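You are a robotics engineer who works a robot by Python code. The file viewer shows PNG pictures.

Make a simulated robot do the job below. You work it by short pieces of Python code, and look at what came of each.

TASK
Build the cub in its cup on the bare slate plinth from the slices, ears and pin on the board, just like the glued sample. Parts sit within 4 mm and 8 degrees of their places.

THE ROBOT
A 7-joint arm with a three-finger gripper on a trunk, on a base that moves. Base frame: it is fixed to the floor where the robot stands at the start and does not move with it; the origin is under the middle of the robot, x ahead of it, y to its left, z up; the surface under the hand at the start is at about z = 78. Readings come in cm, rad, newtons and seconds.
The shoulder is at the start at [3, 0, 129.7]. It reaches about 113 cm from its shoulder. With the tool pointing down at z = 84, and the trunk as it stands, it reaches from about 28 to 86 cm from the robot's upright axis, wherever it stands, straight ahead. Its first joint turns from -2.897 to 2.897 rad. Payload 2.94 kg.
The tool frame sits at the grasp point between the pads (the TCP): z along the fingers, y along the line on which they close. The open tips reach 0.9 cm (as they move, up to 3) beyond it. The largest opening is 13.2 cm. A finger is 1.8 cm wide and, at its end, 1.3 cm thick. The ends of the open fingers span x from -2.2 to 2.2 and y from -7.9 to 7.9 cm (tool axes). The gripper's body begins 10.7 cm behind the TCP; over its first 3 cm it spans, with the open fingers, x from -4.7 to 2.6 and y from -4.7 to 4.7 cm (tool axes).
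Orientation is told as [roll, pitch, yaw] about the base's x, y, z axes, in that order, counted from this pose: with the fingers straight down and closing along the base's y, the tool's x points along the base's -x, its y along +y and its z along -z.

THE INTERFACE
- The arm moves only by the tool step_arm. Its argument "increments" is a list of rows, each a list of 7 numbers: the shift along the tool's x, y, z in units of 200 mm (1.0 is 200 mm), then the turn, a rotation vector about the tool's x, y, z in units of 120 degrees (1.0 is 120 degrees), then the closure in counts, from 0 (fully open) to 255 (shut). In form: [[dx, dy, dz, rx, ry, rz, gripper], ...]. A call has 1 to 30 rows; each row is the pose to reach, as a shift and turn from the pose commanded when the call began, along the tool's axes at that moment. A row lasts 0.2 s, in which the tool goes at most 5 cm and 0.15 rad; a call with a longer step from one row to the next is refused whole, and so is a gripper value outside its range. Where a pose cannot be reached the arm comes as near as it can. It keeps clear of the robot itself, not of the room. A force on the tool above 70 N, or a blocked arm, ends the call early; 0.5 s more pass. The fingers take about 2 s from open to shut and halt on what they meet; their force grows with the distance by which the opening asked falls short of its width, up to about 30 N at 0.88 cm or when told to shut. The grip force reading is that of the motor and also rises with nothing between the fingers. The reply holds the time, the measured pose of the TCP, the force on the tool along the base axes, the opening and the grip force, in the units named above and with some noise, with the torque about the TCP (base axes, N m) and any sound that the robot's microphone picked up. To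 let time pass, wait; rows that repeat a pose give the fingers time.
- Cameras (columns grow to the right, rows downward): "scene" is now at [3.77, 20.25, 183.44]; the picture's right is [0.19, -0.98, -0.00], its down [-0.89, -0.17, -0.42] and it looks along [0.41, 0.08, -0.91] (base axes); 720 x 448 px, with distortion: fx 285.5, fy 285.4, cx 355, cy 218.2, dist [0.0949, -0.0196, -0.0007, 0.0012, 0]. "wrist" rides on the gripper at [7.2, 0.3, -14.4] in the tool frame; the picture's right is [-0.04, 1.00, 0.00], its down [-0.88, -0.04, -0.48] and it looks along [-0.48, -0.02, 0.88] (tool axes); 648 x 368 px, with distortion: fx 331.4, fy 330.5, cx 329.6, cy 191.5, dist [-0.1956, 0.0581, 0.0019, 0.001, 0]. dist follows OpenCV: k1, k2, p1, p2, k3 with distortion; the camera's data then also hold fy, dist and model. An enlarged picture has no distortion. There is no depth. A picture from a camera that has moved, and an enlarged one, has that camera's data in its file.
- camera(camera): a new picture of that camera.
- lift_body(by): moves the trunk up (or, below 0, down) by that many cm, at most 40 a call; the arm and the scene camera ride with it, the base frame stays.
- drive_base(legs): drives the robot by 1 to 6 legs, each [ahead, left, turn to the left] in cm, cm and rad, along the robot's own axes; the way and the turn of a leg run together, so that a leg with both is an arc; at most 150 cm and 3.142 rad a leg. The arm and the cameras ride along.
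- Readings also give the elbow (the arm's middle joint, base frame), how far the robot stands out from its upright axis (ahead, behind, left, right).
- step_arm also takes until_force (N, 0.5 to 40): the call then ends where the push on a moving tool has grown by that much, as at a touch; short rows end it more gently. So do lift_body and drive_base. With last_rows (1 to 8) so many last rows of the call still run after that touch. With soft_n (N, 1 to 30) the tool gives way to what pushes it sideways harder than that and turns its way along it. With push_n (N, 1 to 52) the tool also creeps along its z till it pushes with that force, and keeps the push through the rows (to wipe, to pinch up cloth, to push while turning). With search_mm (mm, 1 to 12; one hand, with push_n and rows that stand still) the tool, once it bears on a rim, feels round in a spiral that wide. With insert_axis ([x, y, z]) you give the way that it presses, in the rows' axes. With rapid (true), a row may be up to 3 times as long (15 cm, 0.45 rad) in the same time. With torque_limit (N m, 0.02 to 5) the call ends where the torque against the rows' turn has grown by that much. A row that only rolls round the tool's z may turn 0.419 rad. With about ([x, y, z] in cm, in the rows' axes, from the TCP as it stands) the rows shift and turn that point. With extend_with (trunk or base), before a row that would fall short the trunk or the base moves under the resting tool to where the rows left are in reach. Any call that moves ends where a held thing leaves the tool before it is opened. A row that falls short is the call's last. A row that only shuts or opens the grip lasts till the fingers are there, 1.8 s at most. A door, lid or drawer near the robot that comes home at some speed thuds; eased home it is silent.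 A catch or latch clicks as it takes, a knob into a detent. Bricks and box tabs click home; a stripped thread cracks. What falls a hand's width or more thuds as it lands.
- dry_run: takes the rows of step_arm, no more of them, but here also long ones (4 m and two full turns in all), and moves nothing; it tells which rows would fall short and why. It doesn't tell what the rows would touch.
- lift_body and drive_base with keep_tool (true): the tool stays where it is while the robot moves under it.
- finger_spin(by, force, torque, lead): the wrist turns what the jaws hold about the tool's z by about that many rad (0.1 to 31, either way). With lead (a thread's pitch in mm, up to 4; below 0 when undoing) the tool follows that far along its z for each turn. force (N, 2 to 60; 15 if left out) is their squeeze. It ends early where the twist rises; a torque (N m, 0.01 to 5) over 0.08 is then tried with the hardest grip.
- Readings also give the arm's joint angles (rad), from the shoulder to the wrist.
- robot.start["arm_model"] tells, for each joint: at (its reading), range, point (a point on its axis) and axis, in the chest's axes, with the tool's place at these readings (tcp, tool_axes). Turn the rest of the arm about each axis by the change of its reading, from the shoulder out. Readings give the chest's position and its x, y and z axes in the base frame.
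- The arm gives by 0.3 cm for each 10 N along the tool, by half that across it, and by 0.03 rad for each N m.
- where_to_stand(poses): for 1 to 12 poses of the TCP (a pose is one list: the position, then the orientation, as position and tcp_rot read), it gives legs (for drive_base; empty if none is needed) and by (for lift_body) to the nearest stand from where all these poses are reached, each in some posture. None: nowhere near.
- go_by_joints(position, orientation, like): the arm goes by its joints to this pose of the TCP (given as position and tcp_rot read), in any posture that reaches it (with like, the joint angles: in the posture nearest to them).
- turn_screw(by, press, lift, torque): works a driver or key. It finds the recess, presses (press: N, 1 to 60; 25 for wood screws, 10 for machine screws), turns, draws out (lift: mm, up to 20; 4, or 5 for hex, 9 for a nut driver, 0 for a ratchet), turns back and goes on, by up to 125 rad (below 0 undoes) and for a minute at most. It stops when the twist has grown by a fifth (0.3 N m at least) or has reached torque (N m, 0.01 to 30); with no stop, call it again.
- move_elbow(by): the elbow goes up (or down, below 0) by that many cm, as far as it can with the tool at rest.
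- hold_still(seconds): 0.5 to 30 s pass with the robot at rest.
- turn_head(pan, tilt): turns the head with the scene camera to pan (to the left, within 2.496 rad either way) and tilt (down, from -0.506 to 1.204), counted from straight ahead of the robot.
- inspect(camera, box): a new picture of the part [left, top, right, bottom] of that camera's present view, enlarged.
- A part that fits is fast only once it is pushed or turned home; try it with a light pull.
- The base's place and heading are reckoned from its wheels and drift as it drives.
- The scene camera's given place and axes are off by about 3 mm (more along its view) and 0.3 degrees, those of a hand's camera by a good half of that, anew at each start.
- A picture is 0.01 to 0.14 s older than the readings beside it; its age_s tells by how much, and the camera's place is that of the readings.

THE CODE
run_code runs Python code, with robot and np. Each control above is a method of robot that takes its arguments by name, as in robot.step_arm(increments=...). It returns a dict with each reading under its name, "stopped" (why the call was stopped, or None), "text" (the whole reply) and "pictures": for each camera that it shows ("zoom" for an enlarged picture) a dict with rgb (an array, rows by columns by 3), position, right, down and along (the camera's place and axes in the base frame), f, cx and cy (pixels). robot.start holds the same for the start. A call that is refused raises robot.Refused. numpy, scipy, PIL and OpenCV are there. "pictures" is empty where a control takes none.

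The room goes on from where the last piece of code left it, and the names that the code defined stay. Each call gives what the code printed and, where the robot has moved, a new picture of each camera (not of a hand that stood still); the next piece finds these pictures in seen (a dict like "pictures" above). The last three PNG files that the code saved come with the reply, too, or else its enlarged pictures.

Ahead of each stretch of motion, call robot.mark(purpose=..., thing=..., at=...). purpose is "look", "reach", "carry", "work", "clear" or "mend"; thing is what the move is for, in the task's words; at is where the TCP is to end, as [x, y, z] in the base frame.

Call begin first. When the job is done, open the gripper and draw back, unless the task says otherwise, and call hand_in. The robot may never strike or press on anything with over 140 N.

Request:
begin()

```text
The code runs in /workdir/runs/start0.
time: 0.0
position: [53.46, -7.08, 104.7]
tcp_rot: [0.001, 0.001, 0.0]
wrist_force: [-0.9, -0.4, -0.4]
wrist_torque: [-0.02, -0.04, -0.01]
gripper_width: 13.19
grip_force: 0.1
joint angles: [0.141, 0.258, 0.527, 1.78, 0.0, 0.572, -0.141]
elbow: [27.43, -3.22, 164.08]
trunk travel left (down, up): [-36.0, 18.0]
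robot x, y, heading: [0.09, -0.05, 0.002]
stands out: [59.2, 27.0, 28.7, 27.0]
chest position: [0.66, 0.06, 129.52]
chest axes: [[1.0, 0.0, -0.0044], [0.0, 1.0, -0.0004], [0.0044, 0.0004, 1.0]]
head pan, tilt: [0.194, 1.136]
at 0 s; pictures: scene, wrist
```

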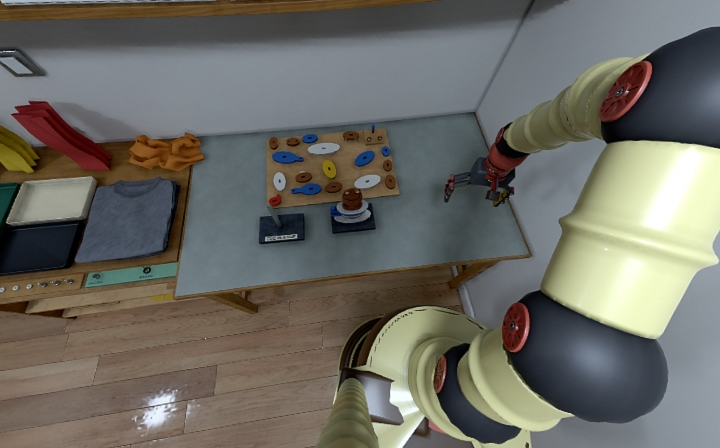

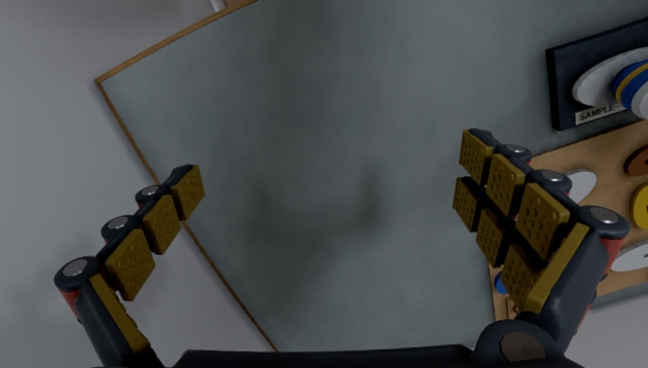

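```python
from PIL import Image
import cv2
print(robot.start.keys())
print(robot.start['arm_model'])
def sv(p,name):
    Image.fromarray(p['rgb']).save(name)
r=robot.inspect(camera='scene',box=[250,110,410,250]); z1=r['pictures']['zoom']; print(r['text']); print({k:v for k,v in z1.items() if k!='rgb'}, z1['rgb'].shape)
r=robot.inspect(camera='scene',box=[320,175,390,240]); z2=r['pictures']['zoom']
r=robot.inspect(camera='scene',box=[250,185,320,250]); z3=r['pictures']['zoom']
```

```text
dict_keys(['stopped', 'text', 'time', 'position', 'tcp_rot', 'wrist_force', 'wrist_torque', 'gripper_width', 'grip_force', 'joint angles', 'elbow', 'trunk travel left (down, up)', 'robot x, y, heading', 'stands out', 'chest position', 'chest axes', 'head pan, tilt', 'pictures', 'arm_model'])
{'at': [0.14085, 0.25796, 0.52691, 1.78111, 0.00087, 0.57247, -0.14155], 'range': [[-2.86234, 2.86234], [-1.46608, 2.05949], [-0.45379, 1.65806], [0.03491, 2.56563], [-2.86234, 2.86234], [-2.00713, 2.00713], [-3.00197, 3.00197]], 'point': [[2.5, -0.05, -17.68], [2.42, -0.05, 0.12], [7.98, -0.86, 21.76], [26.48, -3.5, 34.73], [37.09, -5.0, 25.96], [52.32, -7.13, 2.48], [52.37, -7.13, -4.52]], 'axis': [[0.0044, 0.0004, -1.0], [0.1404, 0.9901, 0.001], [0.1404, 0.9901, 0.001], [0.1404, 0.9901, 0.001], [0.5427, -0.0761, -0.8365], [0.141, 0.99, 0.0015], [0.0077, 0.0004, -1.0]], 'slides': [False, False, False, False, False, False, False], 'tcp': [52.53, -7.12, -24.32], 'tool_axes': [[-1.0, -0.0001, -0.0077], [-0.0001, 1.0, 0.0004], [0.0077, 0.0004, -1.0]]}
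3.25 times; it has an f, cx and cy of its own
{'position': array([  3.77,  20.25, 183.44]), 'right': array([ 1.927e-01, -9.813e-01, -4.000e-04]), 'down': array([-0.8917, -0.1749, -0.4176]), 'along': array([ 0.4097,  0.0808, -0.9087]), 'f': 927.4, 'cx': 439.5, 'cy': 346.6, 'age_s': 0.025} (450, 720, 3)
at 0 s; pictures: 002_zoom.png, 003_zoom.png, 004_zoom.png
```

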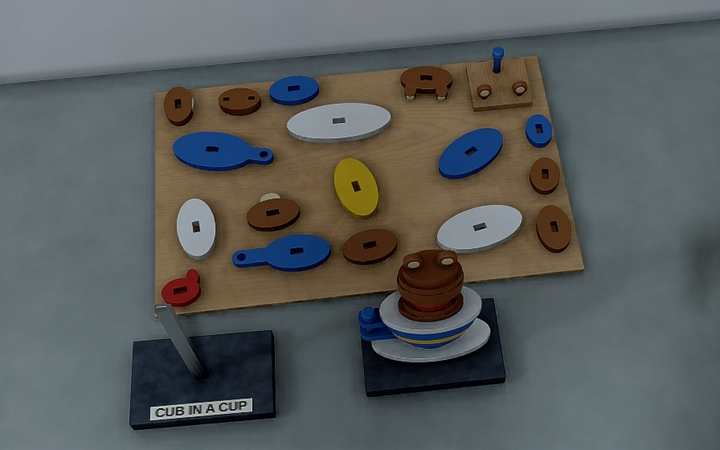

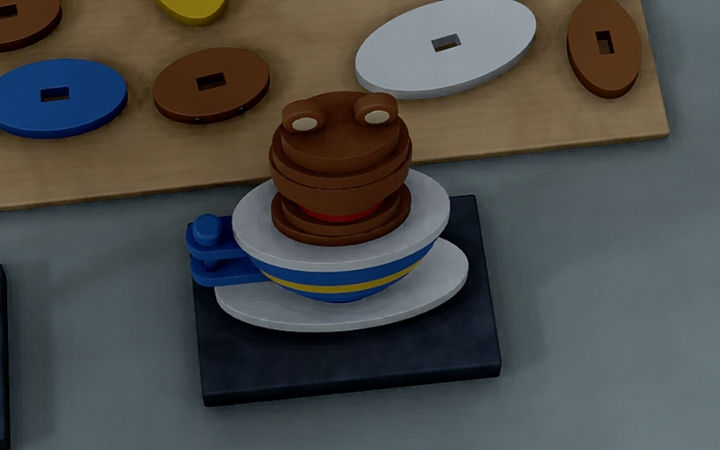

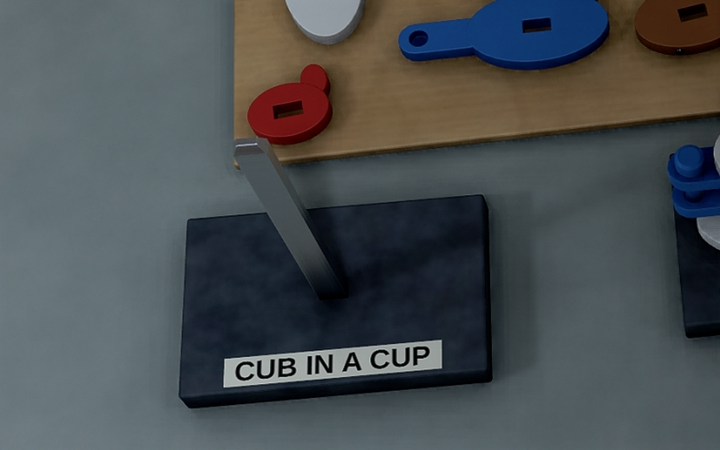

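```python
Z={}
def insp(cam,box,name):
    r=robot.inspect(camera=cam,box=box); p=r['pictures']['zoom']; Z[name]=p; sv(p,name+'.png'); return p
insp('scene',[260,125,335,172],'b1')
insp('scene',[328,120,403,167],'b2')
insp('scene',[262,165,337,212],'b3')
for k in Z: print(k,{a:b for a,b in Z[k].items() if a!='rgb'})
```

```text
b1 {'position': array([  3.77,  20.25, 183.44]), 'right': array([ 1.927e-01, -9.813e-01, -4.000e-04]), 'down': array([-0.8917, -0.1749, -0.4176]), 'along': array([ 0.4097,  0.0808, -0.9087]), 'f': 2760.2, 'cx': 909.8, 'cy': 891.5, 'age_s': 0.025}
b2 {'position': array([  3.77,  20.25, 183.44]), 'right': array([ 1.927e-01, -9.813e-01, -4.000e-04]), 'down': array([-0.8917, -0.1749, -0.4176]), 'along': array([ 0.4097,  0.0808, -0.9087]), 'f': 2757.3, 'cx': 259.7, 'cy': 939.6, 'age_s': 0.025}
b3 {'position': array([  3.77,  20.25, 183.44]), 'right': array([ 1.927e-01, -9.813e-01, -4.000e-04]), 'down': array([-0.8917, -0.1749, -0.4176]), 'along': array([ 0.4097,  0.0808, -0.9087]), 'f': 2741.6, 'cx': 888.7, 'cy': 509.0, 'age_s': 0.025}
at 0 s; pictures: b1.png, b2.png, b3.png
```

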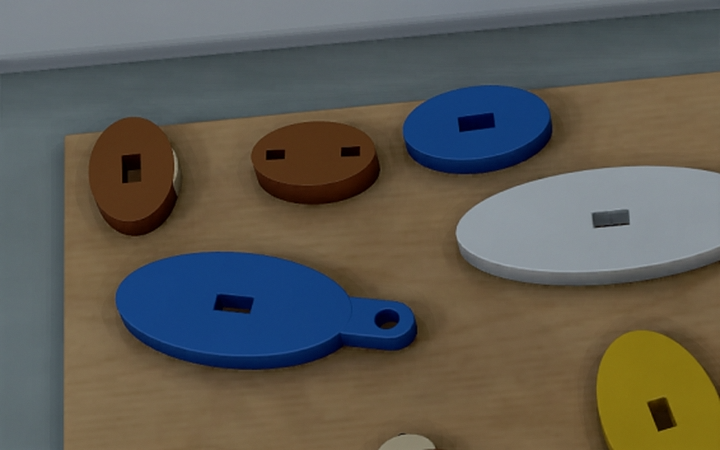

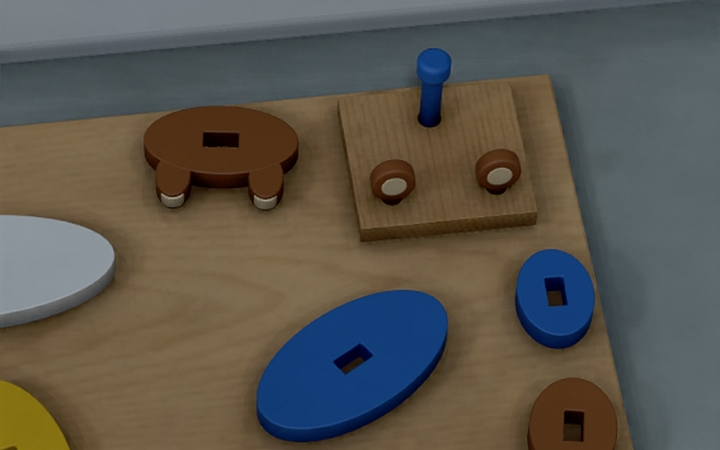

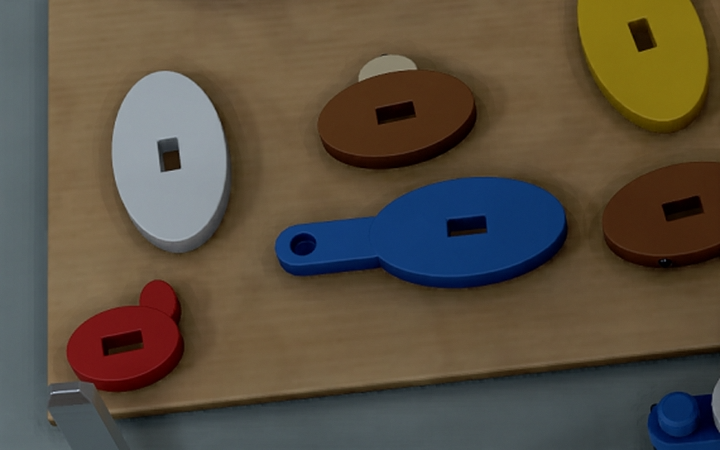

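```python
insp('scene',[330,155,405,202],'b4')
insp('scene',[325,183,380,237],'s1')
insp('wrist',[528,10,648,140],'w1')
for k in Z: print(k,{a:b for a,b in Z[k].items() if a!='rgb'})
```

```text
b1 {'position': array([  3.77,  20.25, 183.44]), 'right': array([ 1.927e-01, -9.813e-01, -4.000e-04]), 'down': array([-0.8917, -0.1749, -0.4176]), 'along': array([ 0.4097,  0.0808, -0.9087]), 'f': 2760.2, 'cx': 909.8, 'cy': 891.5, 'age_s': 0.025}
b2 {'position': array([  3.77,  20.25, 183.44]), 'right': array([ 1.927e-01, -9.813e-01, -4.000e-04]), 'down': array([-0.8917, -0.1749, -0.4176]), 'along': array([ 0.4097,  0.0808, -0.9087]), 'f': 2757.3, 'cx': 259.7, 'cy': 939.6, 'age_s': 0.025}
b3 {'position': array([  3.77,  20.25, 183.44]), 'right': array([ 1.927e-01, -9.813e-01, -4.000e-04]), 'down': array([-0.8917, -0.1749, -0.4176]), 'along': array([ 0.4097,  0.0808, -0.9087]), 'f': 2741.6, 'cx': 888.7, 'cy': 509.0, 'age_s': 0.025}
b4 {'position': array([  3.77,  20.25, 183.44]), 'right': array([ 1.927e-01, -9.813e-01, -4.000e-04]), 'down': array([-0.8917, -0.1749, -0.4176]), 'along': array([ 0.4097,  0.0808, -0.9087]), 'f': 2748.6, 'cx': 240.7, 'cy': 605.4, 'age_s': 0.025}
s1 {'position': array([  3.77,  20.25, 183.44]), 'right': array([ 1.927e-01, -9.813e-01, -4.000e-04]), 'down': array([-0.8917, -0.1749, -0.4176]), 'along': array([ 0.4097,  0.0808, -0.9087]), 'f': 2380.9, 'cx': 380.6, 'cy': 293.3, 'age_s': 0.025}
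w1 {'position': array([ 46.26,  -6.85, 119.03]), 'right': array([ 0.0445,  0.999 , -0.0013]), 'down': array([ 0.8794, -0.0386,  0.4744]), 'along': array([ 0.4739, -0.0222, -0.8803]), 'f': 756.7, 'cx': -283.5, 'cy': 500.2, 'age_s': 0.04}
at 0 s; pictures: b4.png, s1.png, w1.png
```

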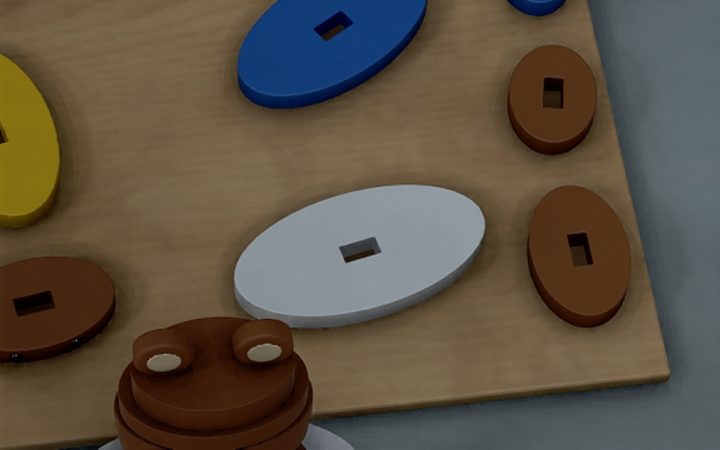

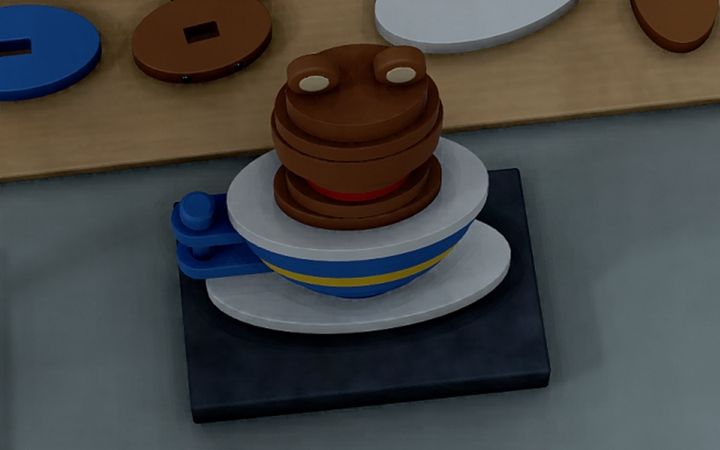

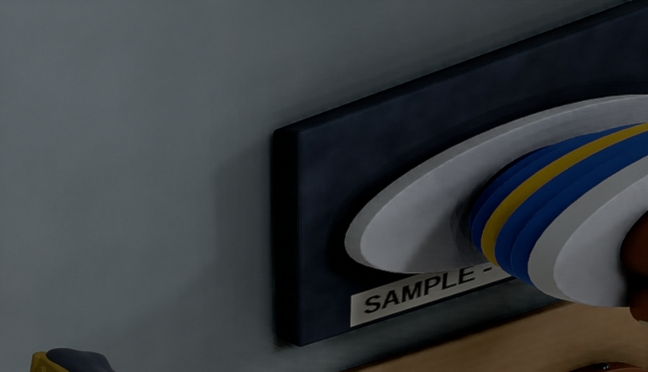

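```python
def ray(p,u,v):
    if p.get('dist') is not None:
        K=np.array([[p['f'],0,p['cx']],[0,p.get('fy',p['f']),p['cy']],[0,0,1]])
        xy=cv2.undistortPointsIter(np.array([[[u,v]]],float),K,np.array(p['dist'],float),None,None,(3,100,1e-9))[0,0]
    else:
        xy=np.array([(u-p['cx'])/p['f'],(v-p['cy'])/p['f']])
    d=np.array(p['along'])+xy[0]*np.array(p['right'])+xy[1]*np.array(p['down'])
    return np.array(p['position'],float),d/np.linalg.norm(d)
def hit(p,u,v,z):
    o,d=ray(p,u,v); return o+d*(z-o[2])/d[2]
def proj(p,P):
    P=np.atleast_2d(np.array(P,float))-np.array(p['position'])
    zc=P@np.array(p['along']); x=P@np.array(p['right'])/zc; y=P@np.array(p['down'])/zc
    if p.get('dist') is not None:
        k1,k2,p1,p2,k3=p['dist']; r2=x*x+y*y; s=1+k1*r2+k2*r2*r2+k3*r2**3
        x,y=x*s+2*p1*x*y+p2*(r2+2*x*x), y*s+p1*(r2+2*y*y)+2*p2*x*y
    return np.stack([p['f']*x+p['cx'],p.get('fy',p['f'])*y+p['cy']],1)
def tri(obs):
    A=np.zeros((3,3));b=np.zeros(3)
    for p,u,v in obs:
        o,d=ray(p,u,v);M=np.eye(3)-np.outer(d,d);A+=M;b+=M@o
    X=np.linalg.solve(A,b)
    return X,[np.round(proj(p,X)[0]-[u,v],1) for p,u,v in obs]
np.set_printoptions(precision=2,suppress=True,linewidth=150)
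S0=robot.start['pictures']['scene'];W0=robot.start['pictures']['wrist']
print({k:v for k,v in W0.items() if k!='rgb'})
print('table corner',tri([(S0,531,255),(W0,96,80)]))
print('sample plinth top corner',tri([(Z['s1'],550,372),(Z['w1'],297,128)]), tri([(Z['s1'],519,169),(Z['w1'],300,345)]))
for n,(u,v) in dict(tl=(155,93),tr=(537,57),br=(584,269),bl=(156,314)).items(): print(n,hit(z1,u,v,78.6))
for n,(u,v) in dict(tl=(187,219),tr=(484,195),br=(492,368),bl=(180,397),post=(333,292)).items(): print('pl',n,hit(z3,u,v,80))
for n,(u,v) in dict(a=(175,297),b=(531,255),c=(476,112)).items(): print('table',n,hit(S0,u,v,78))
b=hit(z3,333,290,80)
for h in (10,12,14,15,16): print(h,proj(z3,b+[0,0,h]))
```

```text
{'position': array([ 46.26,  -6.85, 119.03]), 'right': array([ 0.04,  1.  , -0.  ]), 'down': array([ 0.88, -0.04,  0.47]), 'along': array([ 0.47, -0.02, -0.88]), 'f': 331.4, 'cx': 329.6, 'cy': 191.5, 'fy': 330.5, 'dist': array([-0.2 ,  0.06,  0.  ,  0.  ,  0.  ]), 'model': 'radial', 'age_s': 0.04}
table corner (array([ 49.97, -38.62,  76.69]), [array([ 1.3, -0.6]), array([ 2.7, -2.1])])
sample plinth top corner (array([48.86, 20.93, 78.28]), [array([-1. , -3.8]), array([-1.6, -3.5])]) (array([59.46, 24.23, 78.53]), [array([-0.3, -7.3]), array([-1.7, -6.4])])
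tl [82.22 76.96 78.6 ]
tr [99.19 24.59 78.6 ]
br [65.48 13.36 78.6 ]
bl [48.59 65.63 78.6 ]
pl tl [43.82 66.59 80.  ]
pl tr [48.6 50.2 80. ]
pl br [38.35 46.92 80.  ]
pl bl [33.37 63.4  80.  ]
pl post [41.06 56.97 80.  ]
table a [ 9.41 85.56 78.  ]
table b [ 49.09 -37.44  78.  ]
table c [116.69 -15.93  78.  ]
10 [[288.21 215.18]]
12 [[278.27 198.59]]
14 [[267.97 181.41]]
15 [[262.68 172.57]]
16 [[257.29 163.58]]
at 0 s; pictures: none, as the robot has not moved
```

```python
th=np.arctan2(76.96-24.59,82.22-99.19)-np.pi/2
print('table heading',th,np.degrees(th))
for h in (17,18,19,20,21): print(h,proj(z3,b+[0,0,h]))
def ortho(ps,center,ang,w,h,z,s=20):
    # picture up = heading ang, picture right = to the right
    fw=np.array([np.cos(ang),np.sin(ang),0]); rt=np.array([np.sin(ang),-np.cos(ang),0])
    U,V=np.meshgrid((np.arange(int(w*s))+.5)/s-w/2,h/2-(np.arange(int(h*s))+.5)/s)
    P=np.array([center[0],center[1],z])+U[...,None]*rt+V[...,None]*fw
    out=np.zeros(U.shape+(3,),np.uint8)
    for p in ps:
        uv=proj(p,P.reshape(-1,3)).reshape(U.shape+(2,)).astype(np.float32)
        im=cv2.remap(p['rgb'],uv[...,0],uv[...,1],cv2.INTER_CUBIC)
        H,W=p['rgb'].shape[:2]
        m=(uv[...,0]>1)&(uv[...,0]<W-2)&(uv[...,1]>1)&(uv[...,1]<H-2)
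        out[m]=im[m]
    return out
im=ortho([z1,z2,z3,Z['b1'],Z['b2'],Z['b3'],Z['b4']],[66,43],th,64,56,79.2,s=20)
Image.fromarray(im).save('top.png')
```

```text
table heading 0.3133638025074499 17.95442333584792
17 [[251.8  154.41]]
18 [[246.21 145.08]]
19 [[240.5  135.56]]
20 [[234.69 125.86]]
21 [[228.77 115.97]]
at 0 s; pictures: top.png
```

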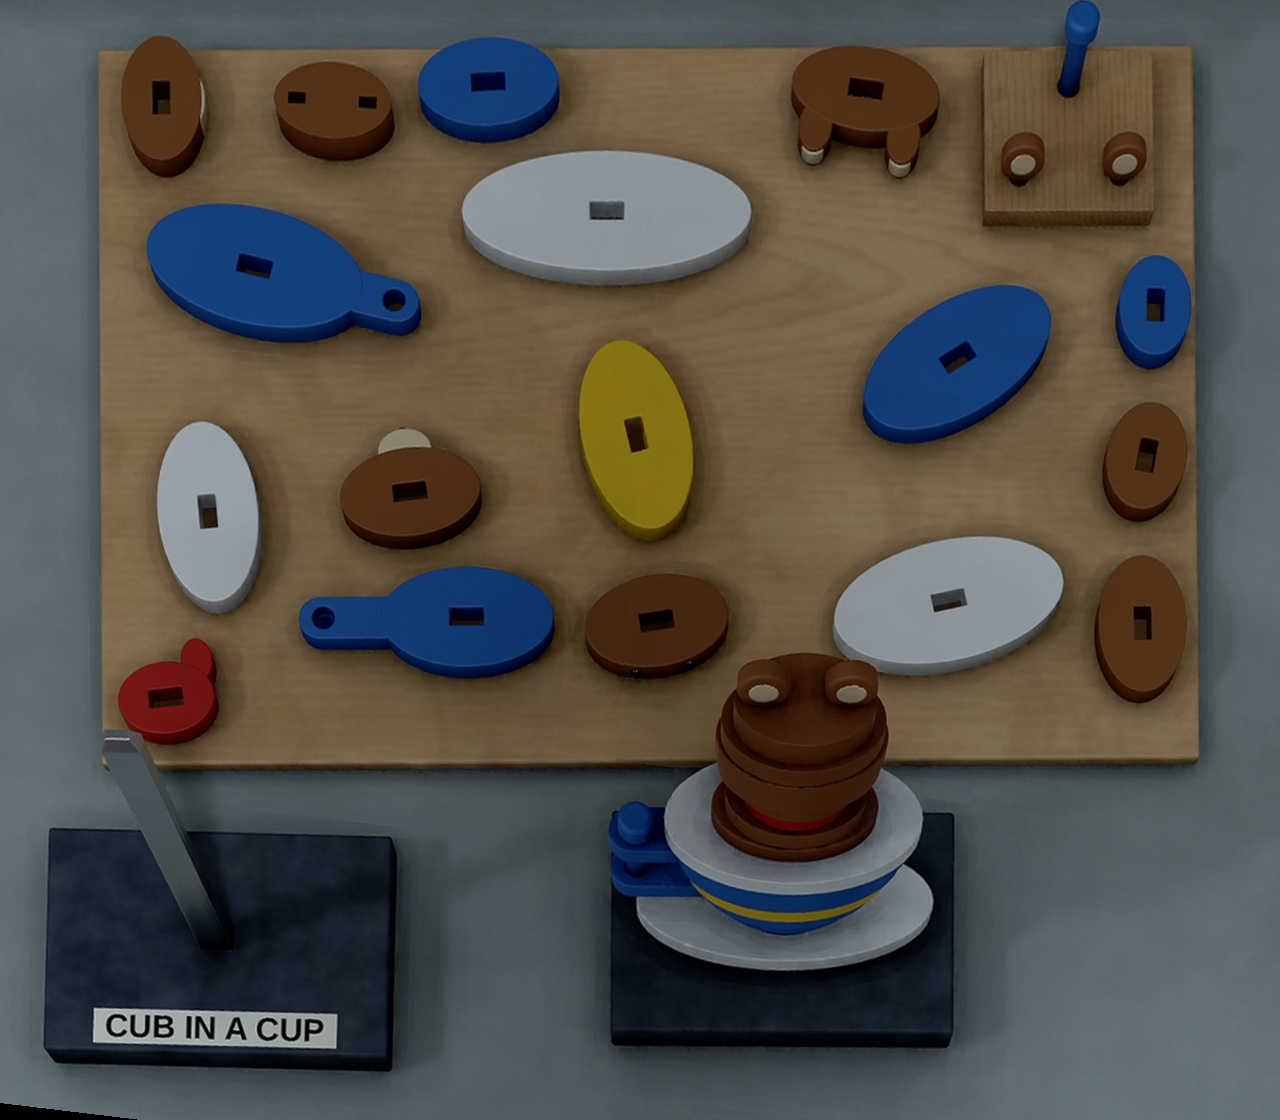

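```python
FW=np.array([np.cos(th),np.sin(th),0]); LF=np.array([-np.sin(th),np.cos(th),0])
def top2w(u,v,z=79.2): return np.array([66,43,z])+FW*(28-v/20)+LF*(32-u/20)
parts0=dict(belly=(161,97),crown=(332,100),blue2=(488,81),saucer=(607,210),paws=(865,88),pin=(1068,90),earL=(1020,175),earR=(1122,175),
 hshort=(254,266),yellow=(636,434),blue5=(957,356),foot=(1155,304),brS=(1147,455),brM=(1142,622),rim=(948,600),eyes=(656,620),hlong=(466,616),muzzle=(409,491),spare=(208,510),red=(166,697),post=(217,940))
for k,(u,v) in parts0.items():
    P=top2w(u,v); print(k,P,'f,l',round(P@FW,1),round(P@LF,1))
poses=[list(top2w(*parts0[k])[:2])+[81,0,0,th] for k in ['belly','crown','paws','pin','red','foot']]+[list(top2w(*parts0['post'])[:2])+[z,0,0,th+np.pi/2] for z in (86,104)]
r=robot.where_to_stand(poses=poses); print(r)
insp('scene',[300,230,600,448],'body')
insp('scene',[130,220,560,448],'body2')
```

```text
belly [80.64 72.92 79.2 ] f,l 99.2 44.5
crown [83.13 64.74 79.2 ] f,l 99.0 36.0
blue2 [86.44 57.61 79.2 ] f,l 100.0 28.2
saucer [82.14 49.96 79.2 ] f,l 93.5 22.2
paws [91.92 39.57 79.2 ] f,l 99.6 9.3
pin [94.95 29.89 79.2 ] f,l 99.5 -0.8
earL [90.17 30.86 79.2 ] f,l 95.3 1.6
earR [91.74 26.01 79.2 ] f,l 95.3 -3.5
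hshort [74.03 65.89 79.2 ] f,l 90.7 39.9
yellow [71.93 45.13 79.2 ] f,l 82.3 20.8
blue5 [80.59 31.07 79.2 ] f,l 86.2 4.7
foot [86.11 22.45 79.2 ] f,l 88.8 -5.2
brS [78.81 20.5  79.2 ] f,l 81.3 -4.8
brM [70.79 18.17 79.2 ] f,l 72.9 -4.5
rim [68.84 27.73 79.2 ] f,l 74.0 5.2
eyes [63.39 41.31 79.2 ] f,l 73.0 19.8
hlong [60.65 50.41 79.2 ] f,l 73.2 29.3
muzzle [65.72 55.05 79.2 ] f,l 79.5 32.1
spare [61.72 64.32 79.2 ] f,l 78.5 42.2
red [52.18 63.43 79.2 ] f,l 69.2 44.3
post [41.41 57.26 79.2 ] f,l 57.0 41.7
{'stopped': None, 'text': 'legs: [[22.5, 22.5, 0.0]]\nby: 0.0', 'legs': [[22.5, 22.5, 0.0]], 'by': 0.0, 'pictures': {}}
at 0 s; pictures: scene, wrist, body.png, body2.png
```

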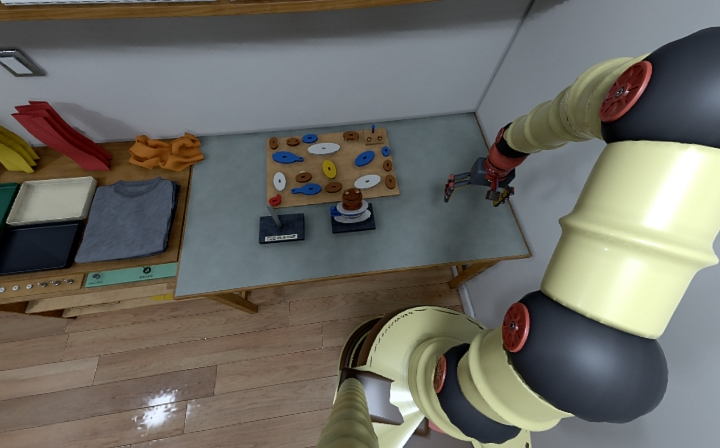

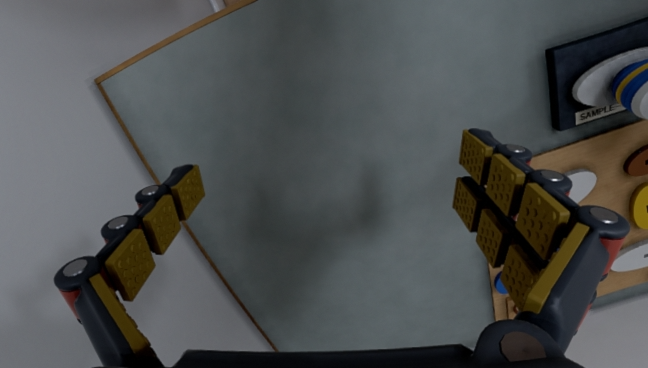

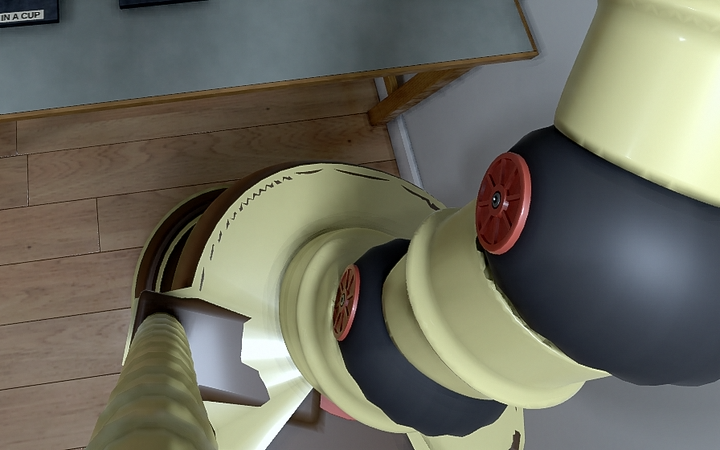

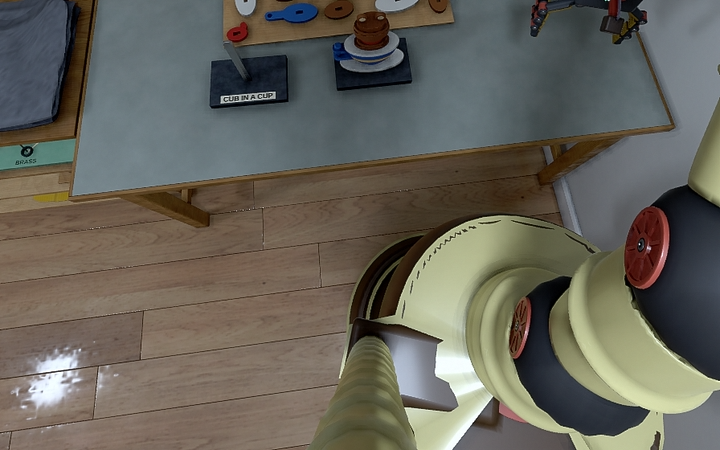

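```python
from scipy.optimize import least_squares
def fitring(p,pts):
    def f(x): return [np.linalg.norm(hit(p,u,v,x[1])[:2]-[0.3,0])-x[0] for u,v in pts]
    s=least_squares(f,[20,100]); return s.x,s.fun
pb=insp('scene',[325,290,445,400],'body3')
print(fitring(Z['body'],[(192,287),(200,245),(230,192),(270,169),(320,162),(370,168),(420,190),(445,210)]))
print(fitring(Z['body'],[(172,285),(185,240),(215,200),(250,175)]))
print(fitring(Z['body'],[(135,300),(140,260),(165,215),(200,192),(225,184)]))
for u,v in [(210,226),(540,183)]: 
    P=hit(Z['body2'],u,v,0); print(P,P@FW,P@LF)
for u,v in [(72,198),(672,128)]: 
    P=hit(Z['body2'],u,v,77.5); print(P,P@FW,P@LF)
```

```text
(array([ 18.05, 106.85]), array([-0.83, -0.1 ,  0.78,  0.49, -0.09, -0.15, -0.03, -0.07]))
(array([19.45, 97.58]), array([-0.16,  0.15,  0.03, -0.02]))
(array([ 20.55, 183.44]), array([0., 0., 0., 0., 0.]))
[13.54 81.88  0.  ] 38.115389312789866 73.7161363238766
[ 51.02 -31.18   0.  ] 38.92178821516155 -45.38965698623074
[ 9.2  85.83 77.5 ] 35.21230068323732 78.81517529108406
[ 48.78 -37.3   77.5 ] 34.90191490536703 -50.520817027403346
at 0 s; pictures: body3.png
```

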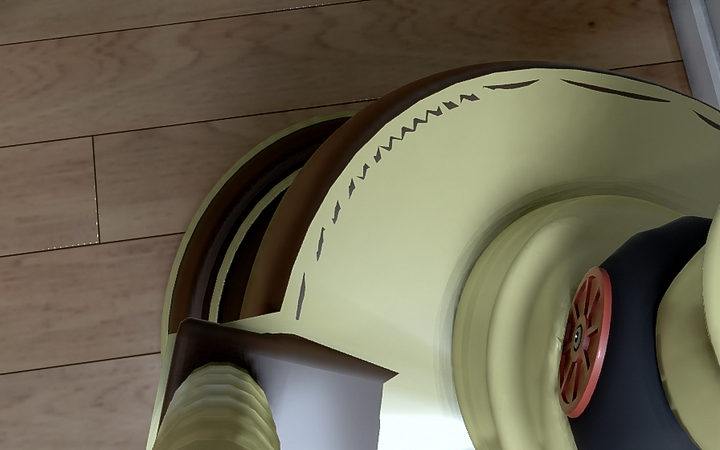

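```python
insp('scene',[0,0,360,130],'shelf')
insp('scene',[280,0,600,130],'shelf2')
for u,v in [(250,14),(400,3),(100,20)]:
    o,d=ray(S0,u,v)
    print([ (f,np.round((o+d*(f-o@FW)/(d@FW))[2],1),np.round((o+d*(f-o@FW)/(d@FW))@LF,1)) for f in (80,90,100,110)])
for u,v in [(200,137),(330,124),(470,112)]:
    P=hit(S0,u,v,77.5); print(P@FW,P@LF)
```

```text
[(80, np.float64(142.6), np.float64(32.9)), (90, np.float64(136.8), np.float64(35.0)), (100, np.float64(130.9), np.float64(37.1)), (110, np.float64(125.1), np.float64(39.2))]
[(80, np.float64(142.7), np.float64(-0.4)), (90, np.float64(136.8), np.float64(-3.1)), (100, np.float64(131.0), np.float64(-5.7)), (110, np.float64(125.2), np.float64(-8.4))]
[(80, np.float64(142.4), np.float64(63.3)), (90, np.float64(136.5), np.float64(69.7)), (100, np.float64(130.6), np.float64(76.1)), (110, np.float64(124.8), np.float64(82.6))]
106.84264658323758 77.43264881918945
108.5231349440899 18.280348314196907
106.97074020627896 -48.72064489791915
at 0 s; pictures: shelf.png, shelf2.png
```

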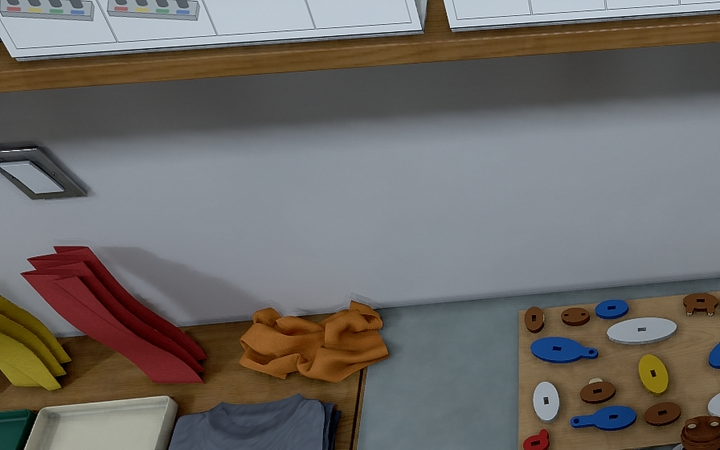

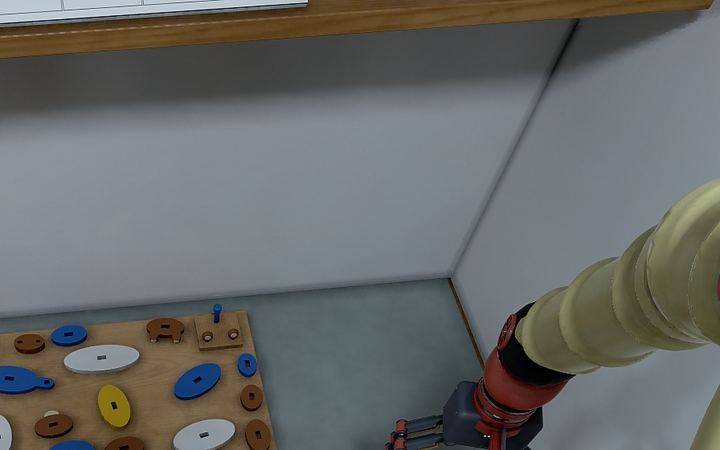

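```python
from scipy.spatial.transform import Rotation as Rot, Slerp
from scipy.interpolate import CubicSpline, PchipInterpolator
o,d=ray(Z['shelf2'],712,9)
for l in (-45,-50,-53): 
    P=o+d*(l-o@LF)/(d@LF); print(l,P@FW,P[2])
R0=np.diag([-1.,1,-1])
def Rm(rpy): return Rot.from_euler('xyz',rpy).as_matrix()@R0
def rpy_of(R): return Rot.from_matrix(R@R0).as_euler('xyz')
def FL(f,l,z): return FW*f+LF*l+np.array([0,0,z])
def fl(P): return np.array([P@FW,P@LF,P[2]])
ST=dict(r=robot.start,g=0)
def cur(): return np.array(ST['r']['position'],float),Rm(ST['r']['tcp_rot'])
def upd(r):
    if 'position' in r: ST['r']=r
    return r
def rows_from(poses,base=None):
    p0,Rc=base if base is not None else cur()
    out=[]
    for p,R,g in poses:
        out.append(list(Rc.T@(p-p0)/20)+list(Rot.from_matrix(Rc.T@R).as_rotvec()/(2*np.pi/3))+[int(round(g))])
    return [[float(x) for x in r[:6]]+[r[6]] for r in out]
def path(way,vmax=4.0,wmax=0.135,nmin=3,start=None):
    """way: list of (pos,[roll,pitch,yaw] (unwrapped yaw),grip). Smooth curve, eased at both ends."""
    p0,e0,g0=start if start is not None else (np.array(ST['r']['position'],float),np.array(ST['r']['tcp_rot'],float),ST['g'])
    e0=np.array(e0,float); e0[2]+=2*np.pi*np.round((ST.get('yaw',e0[2])-e0[2])/(2*np.pi))
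    Q=np.array([np.r_[p0,e0,g0]]+[np.r_[p,e,g] for p,e,g in way])
    seg=np.maximum(np.linalg.norm(np.diff(Q[:,:3],axis=0),axis=1)/vmax,np.linalg.norm(np.diff(Q[:,3:6],axis=0),axis=1)/wmax)+1e-3
    t=np.r_[0,np.cumsum(seg)]
    sp=PchipInterpolator(t,Q) if len(Q)>2 else (lambda s: Q[0]+(Q[1]-Q[0])*(np.asarray(s)[:,None]/t[-1]))
    s=np.linspace(0,t[-1],600); D=sp(s)
    c=np.maximum(np.linalg.norm(np.diff(D[:,:3],axis=0),axis=1)/vmax,np.linalg.norm(np.diff(D[:,3:6],axis=0),axis=1)/wmax)+1e-7
    c=np.r_[0,np.cumsum(c)]
    n=max(nmin,int(np.ceil(c[-1]+2)))
    w=np.ones(n); 
    if n>=5: w[0]=w[-1]=0.3; w[1]=w[-2]=0.7
    elif n>=3: w[0]=w[-1]=0.5
    u=np.cumsum(w)/w.sum()*c[-1]
    D=sp(np.interp(u,c,s))
    return [(q[:3],Rm(q[3:6]),q[6]) for q in D],Q[-1,5]
def brief(r):
    print('t',r['time'],'pos',np.array(r['position']),'fl',fl(np.array(r['position'])),'rot',np.round(r['tcp_rot'],3).tolist(),'F',r['wrist_force'],'w',r['gripper_width'],'gf',r['grip_force'],'stop',r['stopped'])
    extra=[l for l in r['text'].split('\n') if not any(l.startswith(k) for k in ('time','position','tcp_rot','wrist_','gripper_w','grip_f','joint a','elbow','trunk tr','robot x','stands','chest','head pan'))]
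    print('  j',r['joint angles'],'elbow',fl(np.array(r['elbow'])),'trunk',r['trunk travel left (down, up)'],extra)
def run(poses,yaw=None,**kw):
    rows=rows_from(poses)
    r=upd(robot.step_arm(increments=rows,**kw)); ST['g']=rows[-1][6]
    if yaw is not None: ST['yaw']=yaw
    brief(r); return r
def dry(poses):
    r=robot.dry_run(increments=rows_from(poses)); print(len(poses),'rows:',r['text']); return r
ST['yaw']=0
CAM=np.array([7.2,0.3,-14.4])
e=[0,np.radians(-27),th+np.radians(148)]
R=Rm(e); print('tool z',fl(R[:,2]))
camP=FL(80,-5,102); T=camP-R@CAM; print('tcp',fl(T))
poses,yw=path([(T,e,0)])
dry(poses)
```

```text
-45 78.64391953015591 142.95715047114157
-50 84.096642023196 139.7494053680297
-53 87.36827551902005 137.82475830616255
tool z [-0.39  0.24 -0.89]
tcp [69.17  2.12 92.44]
24 rows: every row is in reach
at 0 s; pictures: scene, wrist
```

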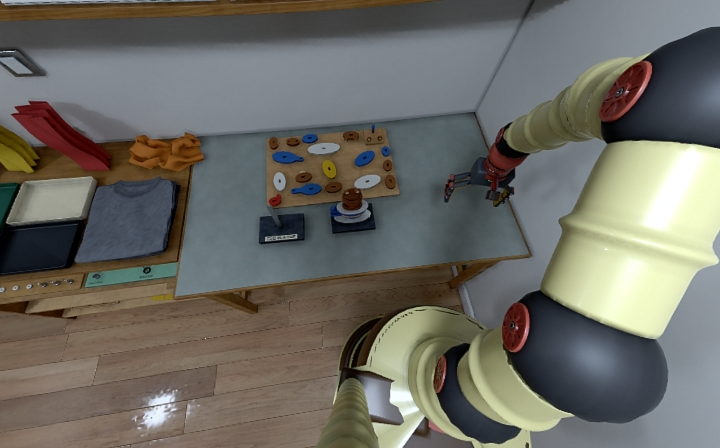

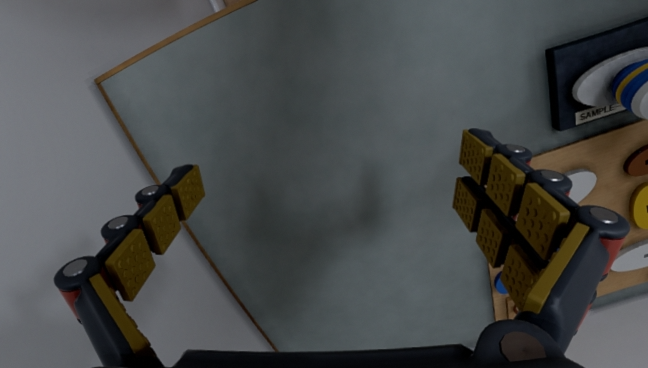

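```python
robot.mark(purpose='look',thing='glued sample',at=[float(x) for x in T])
r=run(poses,yw)
W1=r['pictures']['wrist']; S1=r['pictures']['scene']
print(proj(W1,[FL(57,13,80),FL(57,13,100)]))
```

```text
t 5.3 pos [65.09 23.49 92.4 ] fl [69.16  2.28 92.4 ] rot [0.0, -0.47, 2.897] F [-0.4, 0.9, 0.4] w 13.19 gf 0.1 stop None
  j [-0.269, 1.023, 0.396, 0.857, 0.236, 1.283, -2.744] elbow [ 44.45  -2.83 140.68] trunk [-36.0, 18.0] ["joints allow a turn about the tool's z of: [5.76, -0.175]"]
Traceback (most recent call last):
  File "code10", line 4, in <module>
    W1=r['pictures']['wrist']; S1=r['pictures']['scene']
       ~~~~~~~~~~~~~^^^^^^^^^
KeyError: 'wrist'
at 5 s; pictures: scene, wrist
```

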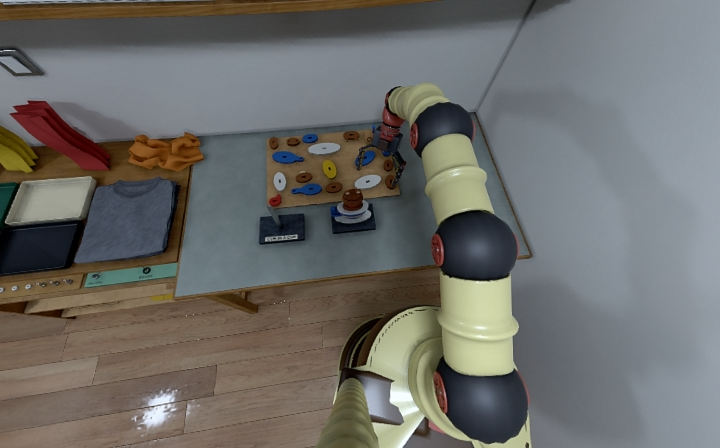

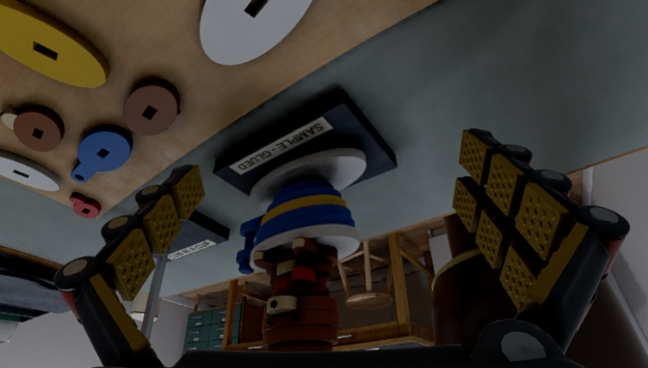

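```python
W1=seen['wrist']; S1=seen['scene']
def show(p,name,gam=0.6,rot=False,scale=1):
    im=(255*(p['rgb']/255.)**gam).astype(np.uint8)
    if rot: im=im[::-1,::-1]
    if scale!=1: im=cv2.resize(im,None,fx=scale,fy=scale,interpolation=cv2.INTER_CUBIC)
    Image.fromarray(np.ascontiguousarray(im)).save(name+'.png')
def insp(cam,box,name,save=False):
    r=robot.inspect(camera=cam,box=[int(round(x)) for x in box]); p=r['pictures']['zoom']; Z[name]=p
    if save: sv(p,name+'.png')
    return p
show(insp('wrist',[210,130,400,250],'f1'),'f1',rot=True,scale=1.6)
show(insp('wrist',[215,235,395,360],'f2'),'f2',rot=True,scale=1.6)
show(insp('wrist',[380,130,648,368],'f3'),'f3',rot=True,gam=0.45,scale=1.6)
```

```text
at 5 s; pictures: f1.png, f2.png, f3.png
```

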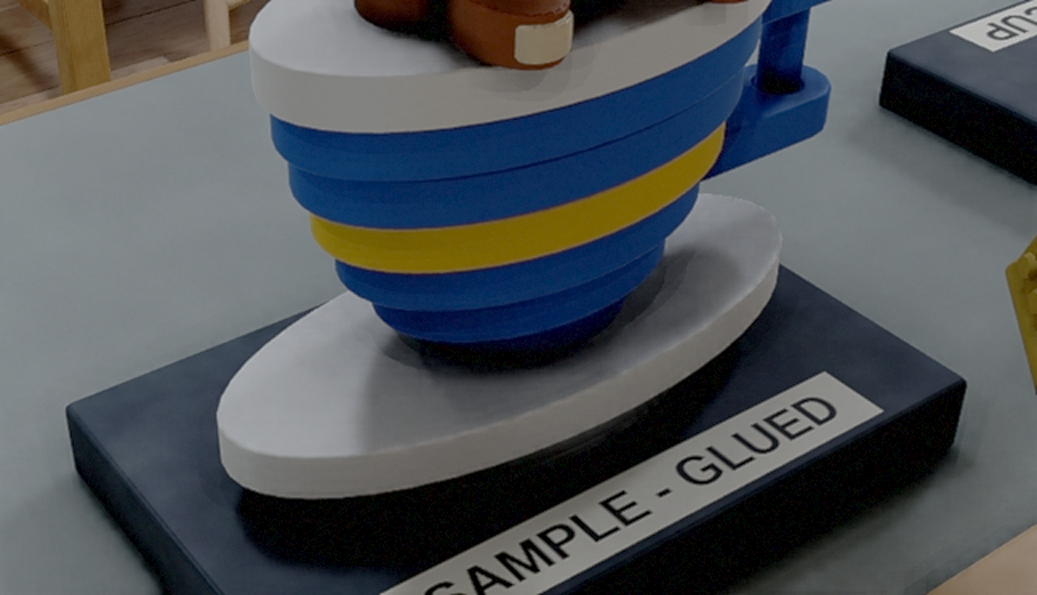

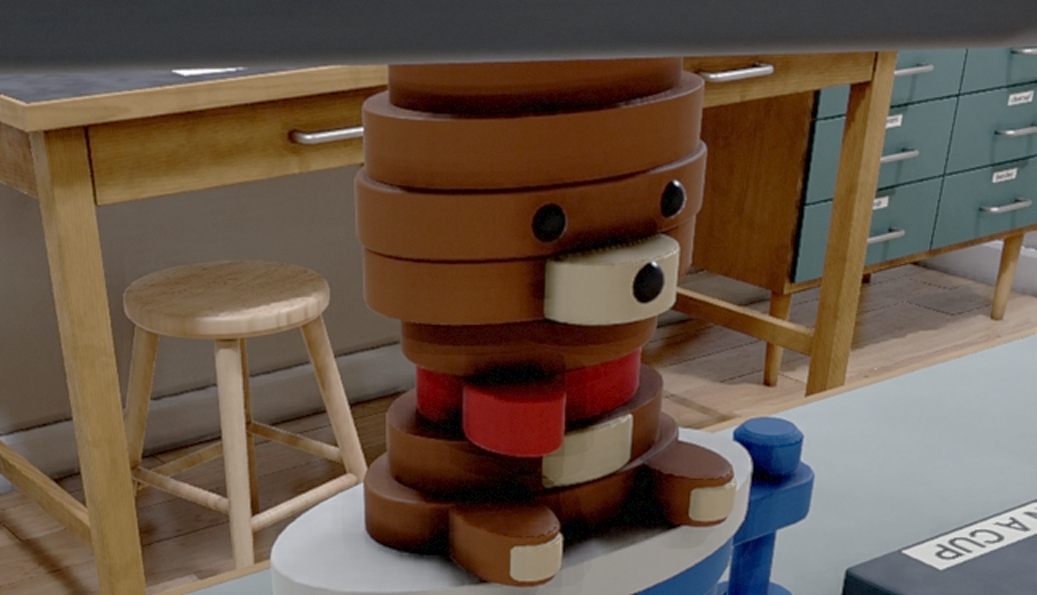

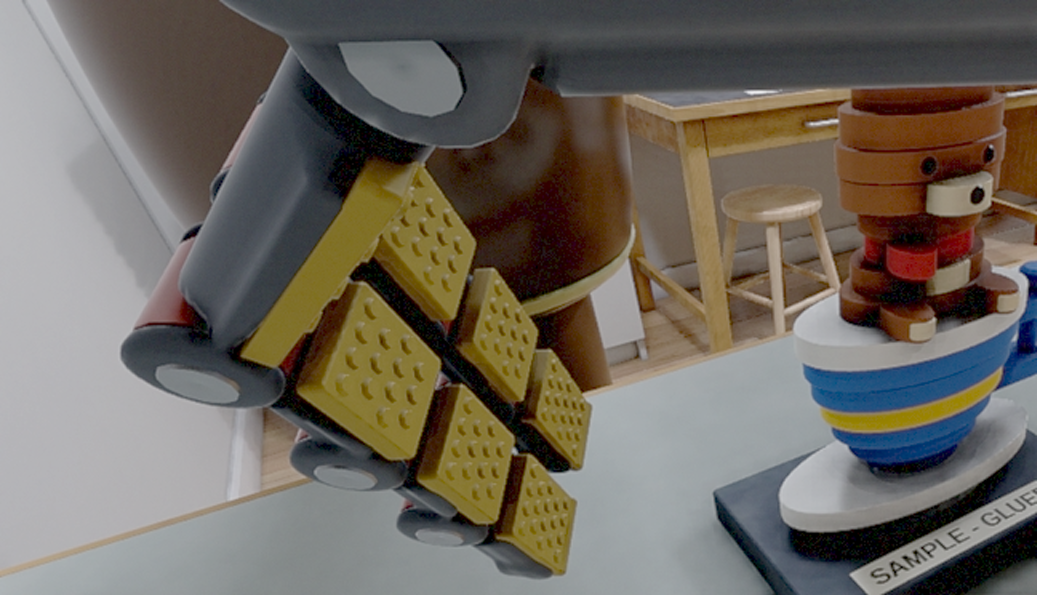

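```python
def unrot(p,u,v,s=1.6):
    H,W=p['rgb'].shape[:2]; return W-1-((u+.5)/s-.5), H-1-((v+.5)/s-.5)
for nm,(u,v) in dict(top=(626,100),mid=(632,190),ring=(635,238),col1=(592,300),col2=(610,380)).items():
    o,d=ray(Z['f3'],*unrot(Z['f3'],u,v)); c=np.array([0.2,0]); t=(c-o[:2])@d[:2]/(d[:2]@d[:2]); P=o+t*d
    print(nm,'radius',np.linalg.norm(P[:2]-c).round(1),'z',P[2].round(1))
# front of ring
o,d=ray(Z['f3'],*unrot(Z['f3'],535,308))
for t in np.arange(60,80,2): P=o+t*d; print(round(np.linalg.norm(P[:2]),1),round(P[2],1),end=' | ')
print()
f1=Z['f1'];f2=Z['f2']
for nm,obs in dict(
 backR=[(Z['s1'],550,372),(f1,*unrot(f1,66,408))],
 frontL=[(Z['s1'],178,203),(f1,*unrot(f1,967,381))],
 backR_w=[(Z['w1'],297,128),(f1,*unrot(f1,66,408))],
 pin=[(Z['s1'],196,205),(f2,*unrot(f2,770,430))]).items():
    X,res=tri(obs); print(nm,fl(X),res)
```

```text
top radius 19.1 z 91.0
mid radius 18.0 z 82.5
ring radius 17.3 z 77.5
col1 radius 11.4 z 70.9
col2 radius 11.2 z 60.6
24.7 80.2 | 22.9 79.5 | 21.1 78.7 | 19.3 78.0 | 17.5 77.3 | 15.7 76.6 | 14.0 75.8 | 12.3 75.1 | 10.6 74.4 | 9.1 73.7 | 
backR [52.26  4.65 79.19] [array([6.5, 1.2]), array([-8.4,  1.7])]
frontL [63.42 21.72 79.21] [array([-0.1, -0.1]), array([ 0.1, -0. ])]
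backR_w [52.75  4.12 79.64] [array([ 1.4, -0.4]), array([ 0.9, -1. ])]
pin [57.89 20.51 89.43] [array([1.9, 1.5]), array([-2.7,  0.8])]
at 5 s; pictures: none, as the robot has not moved
```

```python
robot.mark(purpose='reach',thing='white saucer slice',at=[float(x) for x in FL(93.5,22.2,81)])
r=upd(robot.lift_body(by=8)); brief(r)
poses,yw=path([(FL(70.5,1.0,90.5),[0,0,th+np.pi/2],90)])
dry(poses)
r=run(poses,yw)
print(r['text'])
```

```text
t 6.9 pos [ 65.25  23.47 100.1 ] fl [ 69.31   2.21 100.1 ] rot [0.004, -0.472, 2.894] F [0.6, 0.1, -1.1] w 13.19 gf 0.0 stop None
  j [-0.269, 1.035, 0.372, 0.873, 0.236, 1.281, -2.742] elbow [ 44.77  -2.58 148.55] trunk [-44.0, 10.0] []
11 rows: every row is in reach
t 11.2 pos [66.61 22.46 90.98] fl [70.29  0.83 90.98] rot [-0.001, -0.001, 1.885] F [-0.2, 0.7, 0.5] w 8.57 gf 0.0 stop None
  j [-0.339, 0.89, 0.559, 1.098, 0.002, 0.586, -1.548] elbow [ 42.98   0.09 150.06] trunk [-44.0, 10.0] ["joints allow a turn about the tool's z of: [4.538, -1.396]"]
time: 11.2
position: [66.61, 22.46, 90.98]
tcp_rot: [-0.001, -0.001, 1.885]
wrist_force: [-0.2, 0.7, 0.5]
wrist_torque: [0.03, 0.03, -0.02]
gripper_width: 8.57
grip_force: 0.0
joint angles: [-0.339, 0.89, 0.559, 1.098, 0.002, 0.586, -1.548]
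elbow: [40.86, 13.33, 150.06]
joints allow a turn about the tool's z of: [4.538, -1.396]
trunk travel left (down, up): [-44.0, 10.0]
robot x, y, heading: [0.09, -0.05, 0.002]
stands out: [73.0, 27.0, 29.1, 27.0]
chest position: [0.76, 0.4, 137.5]
chest axes: [[1.0, 0.0, -0.006], [0.0, 1.0, -0.0028], [0.006, 0.0028, 1.0]]
head pan, tilt: [0.194, 1.136]
at 11 s; pictures: scene, wrist
```

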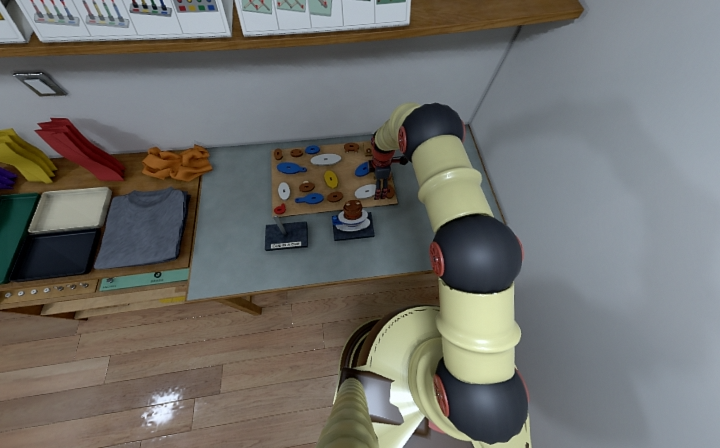

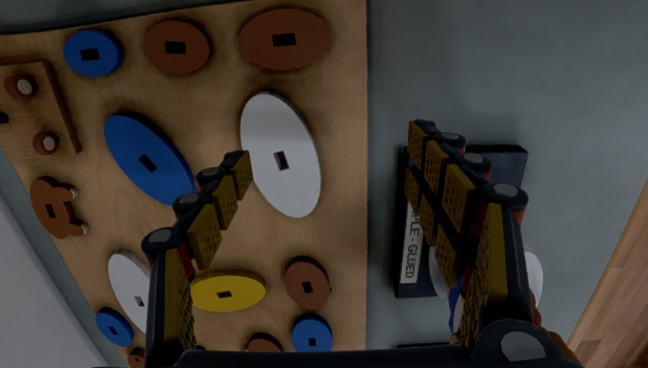

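```python
W2=seen['wrist'];S2=seen['scene'];R2=ST['r']
show(insp('scene',[380,0,600,70],'shelf3'),'shelf3',gam=0.8)
show(insp('wrist',[130,100,290,260],'th1'),'th1',gam=0.5,scale=1.5)
show(insp('wrist',[380,100,540,260],'fi1'),'fi1',gam=0.5,scale=1.5)
insp('wrist',[40,0,340,120],'w2a'); insp('wrist',[90,80,340,230],'w2b'); insp('wrist',[170,230,360,360],'w2c')
insp('scene',[265,135,345,190],'s2a');insp('scene',[265,170,345,225],'s2b');insp('scene',[255,205,325,255],'s2c');
```

```text
at 11 s; pictures: shelf3.png, th1.png, fi1.png
```

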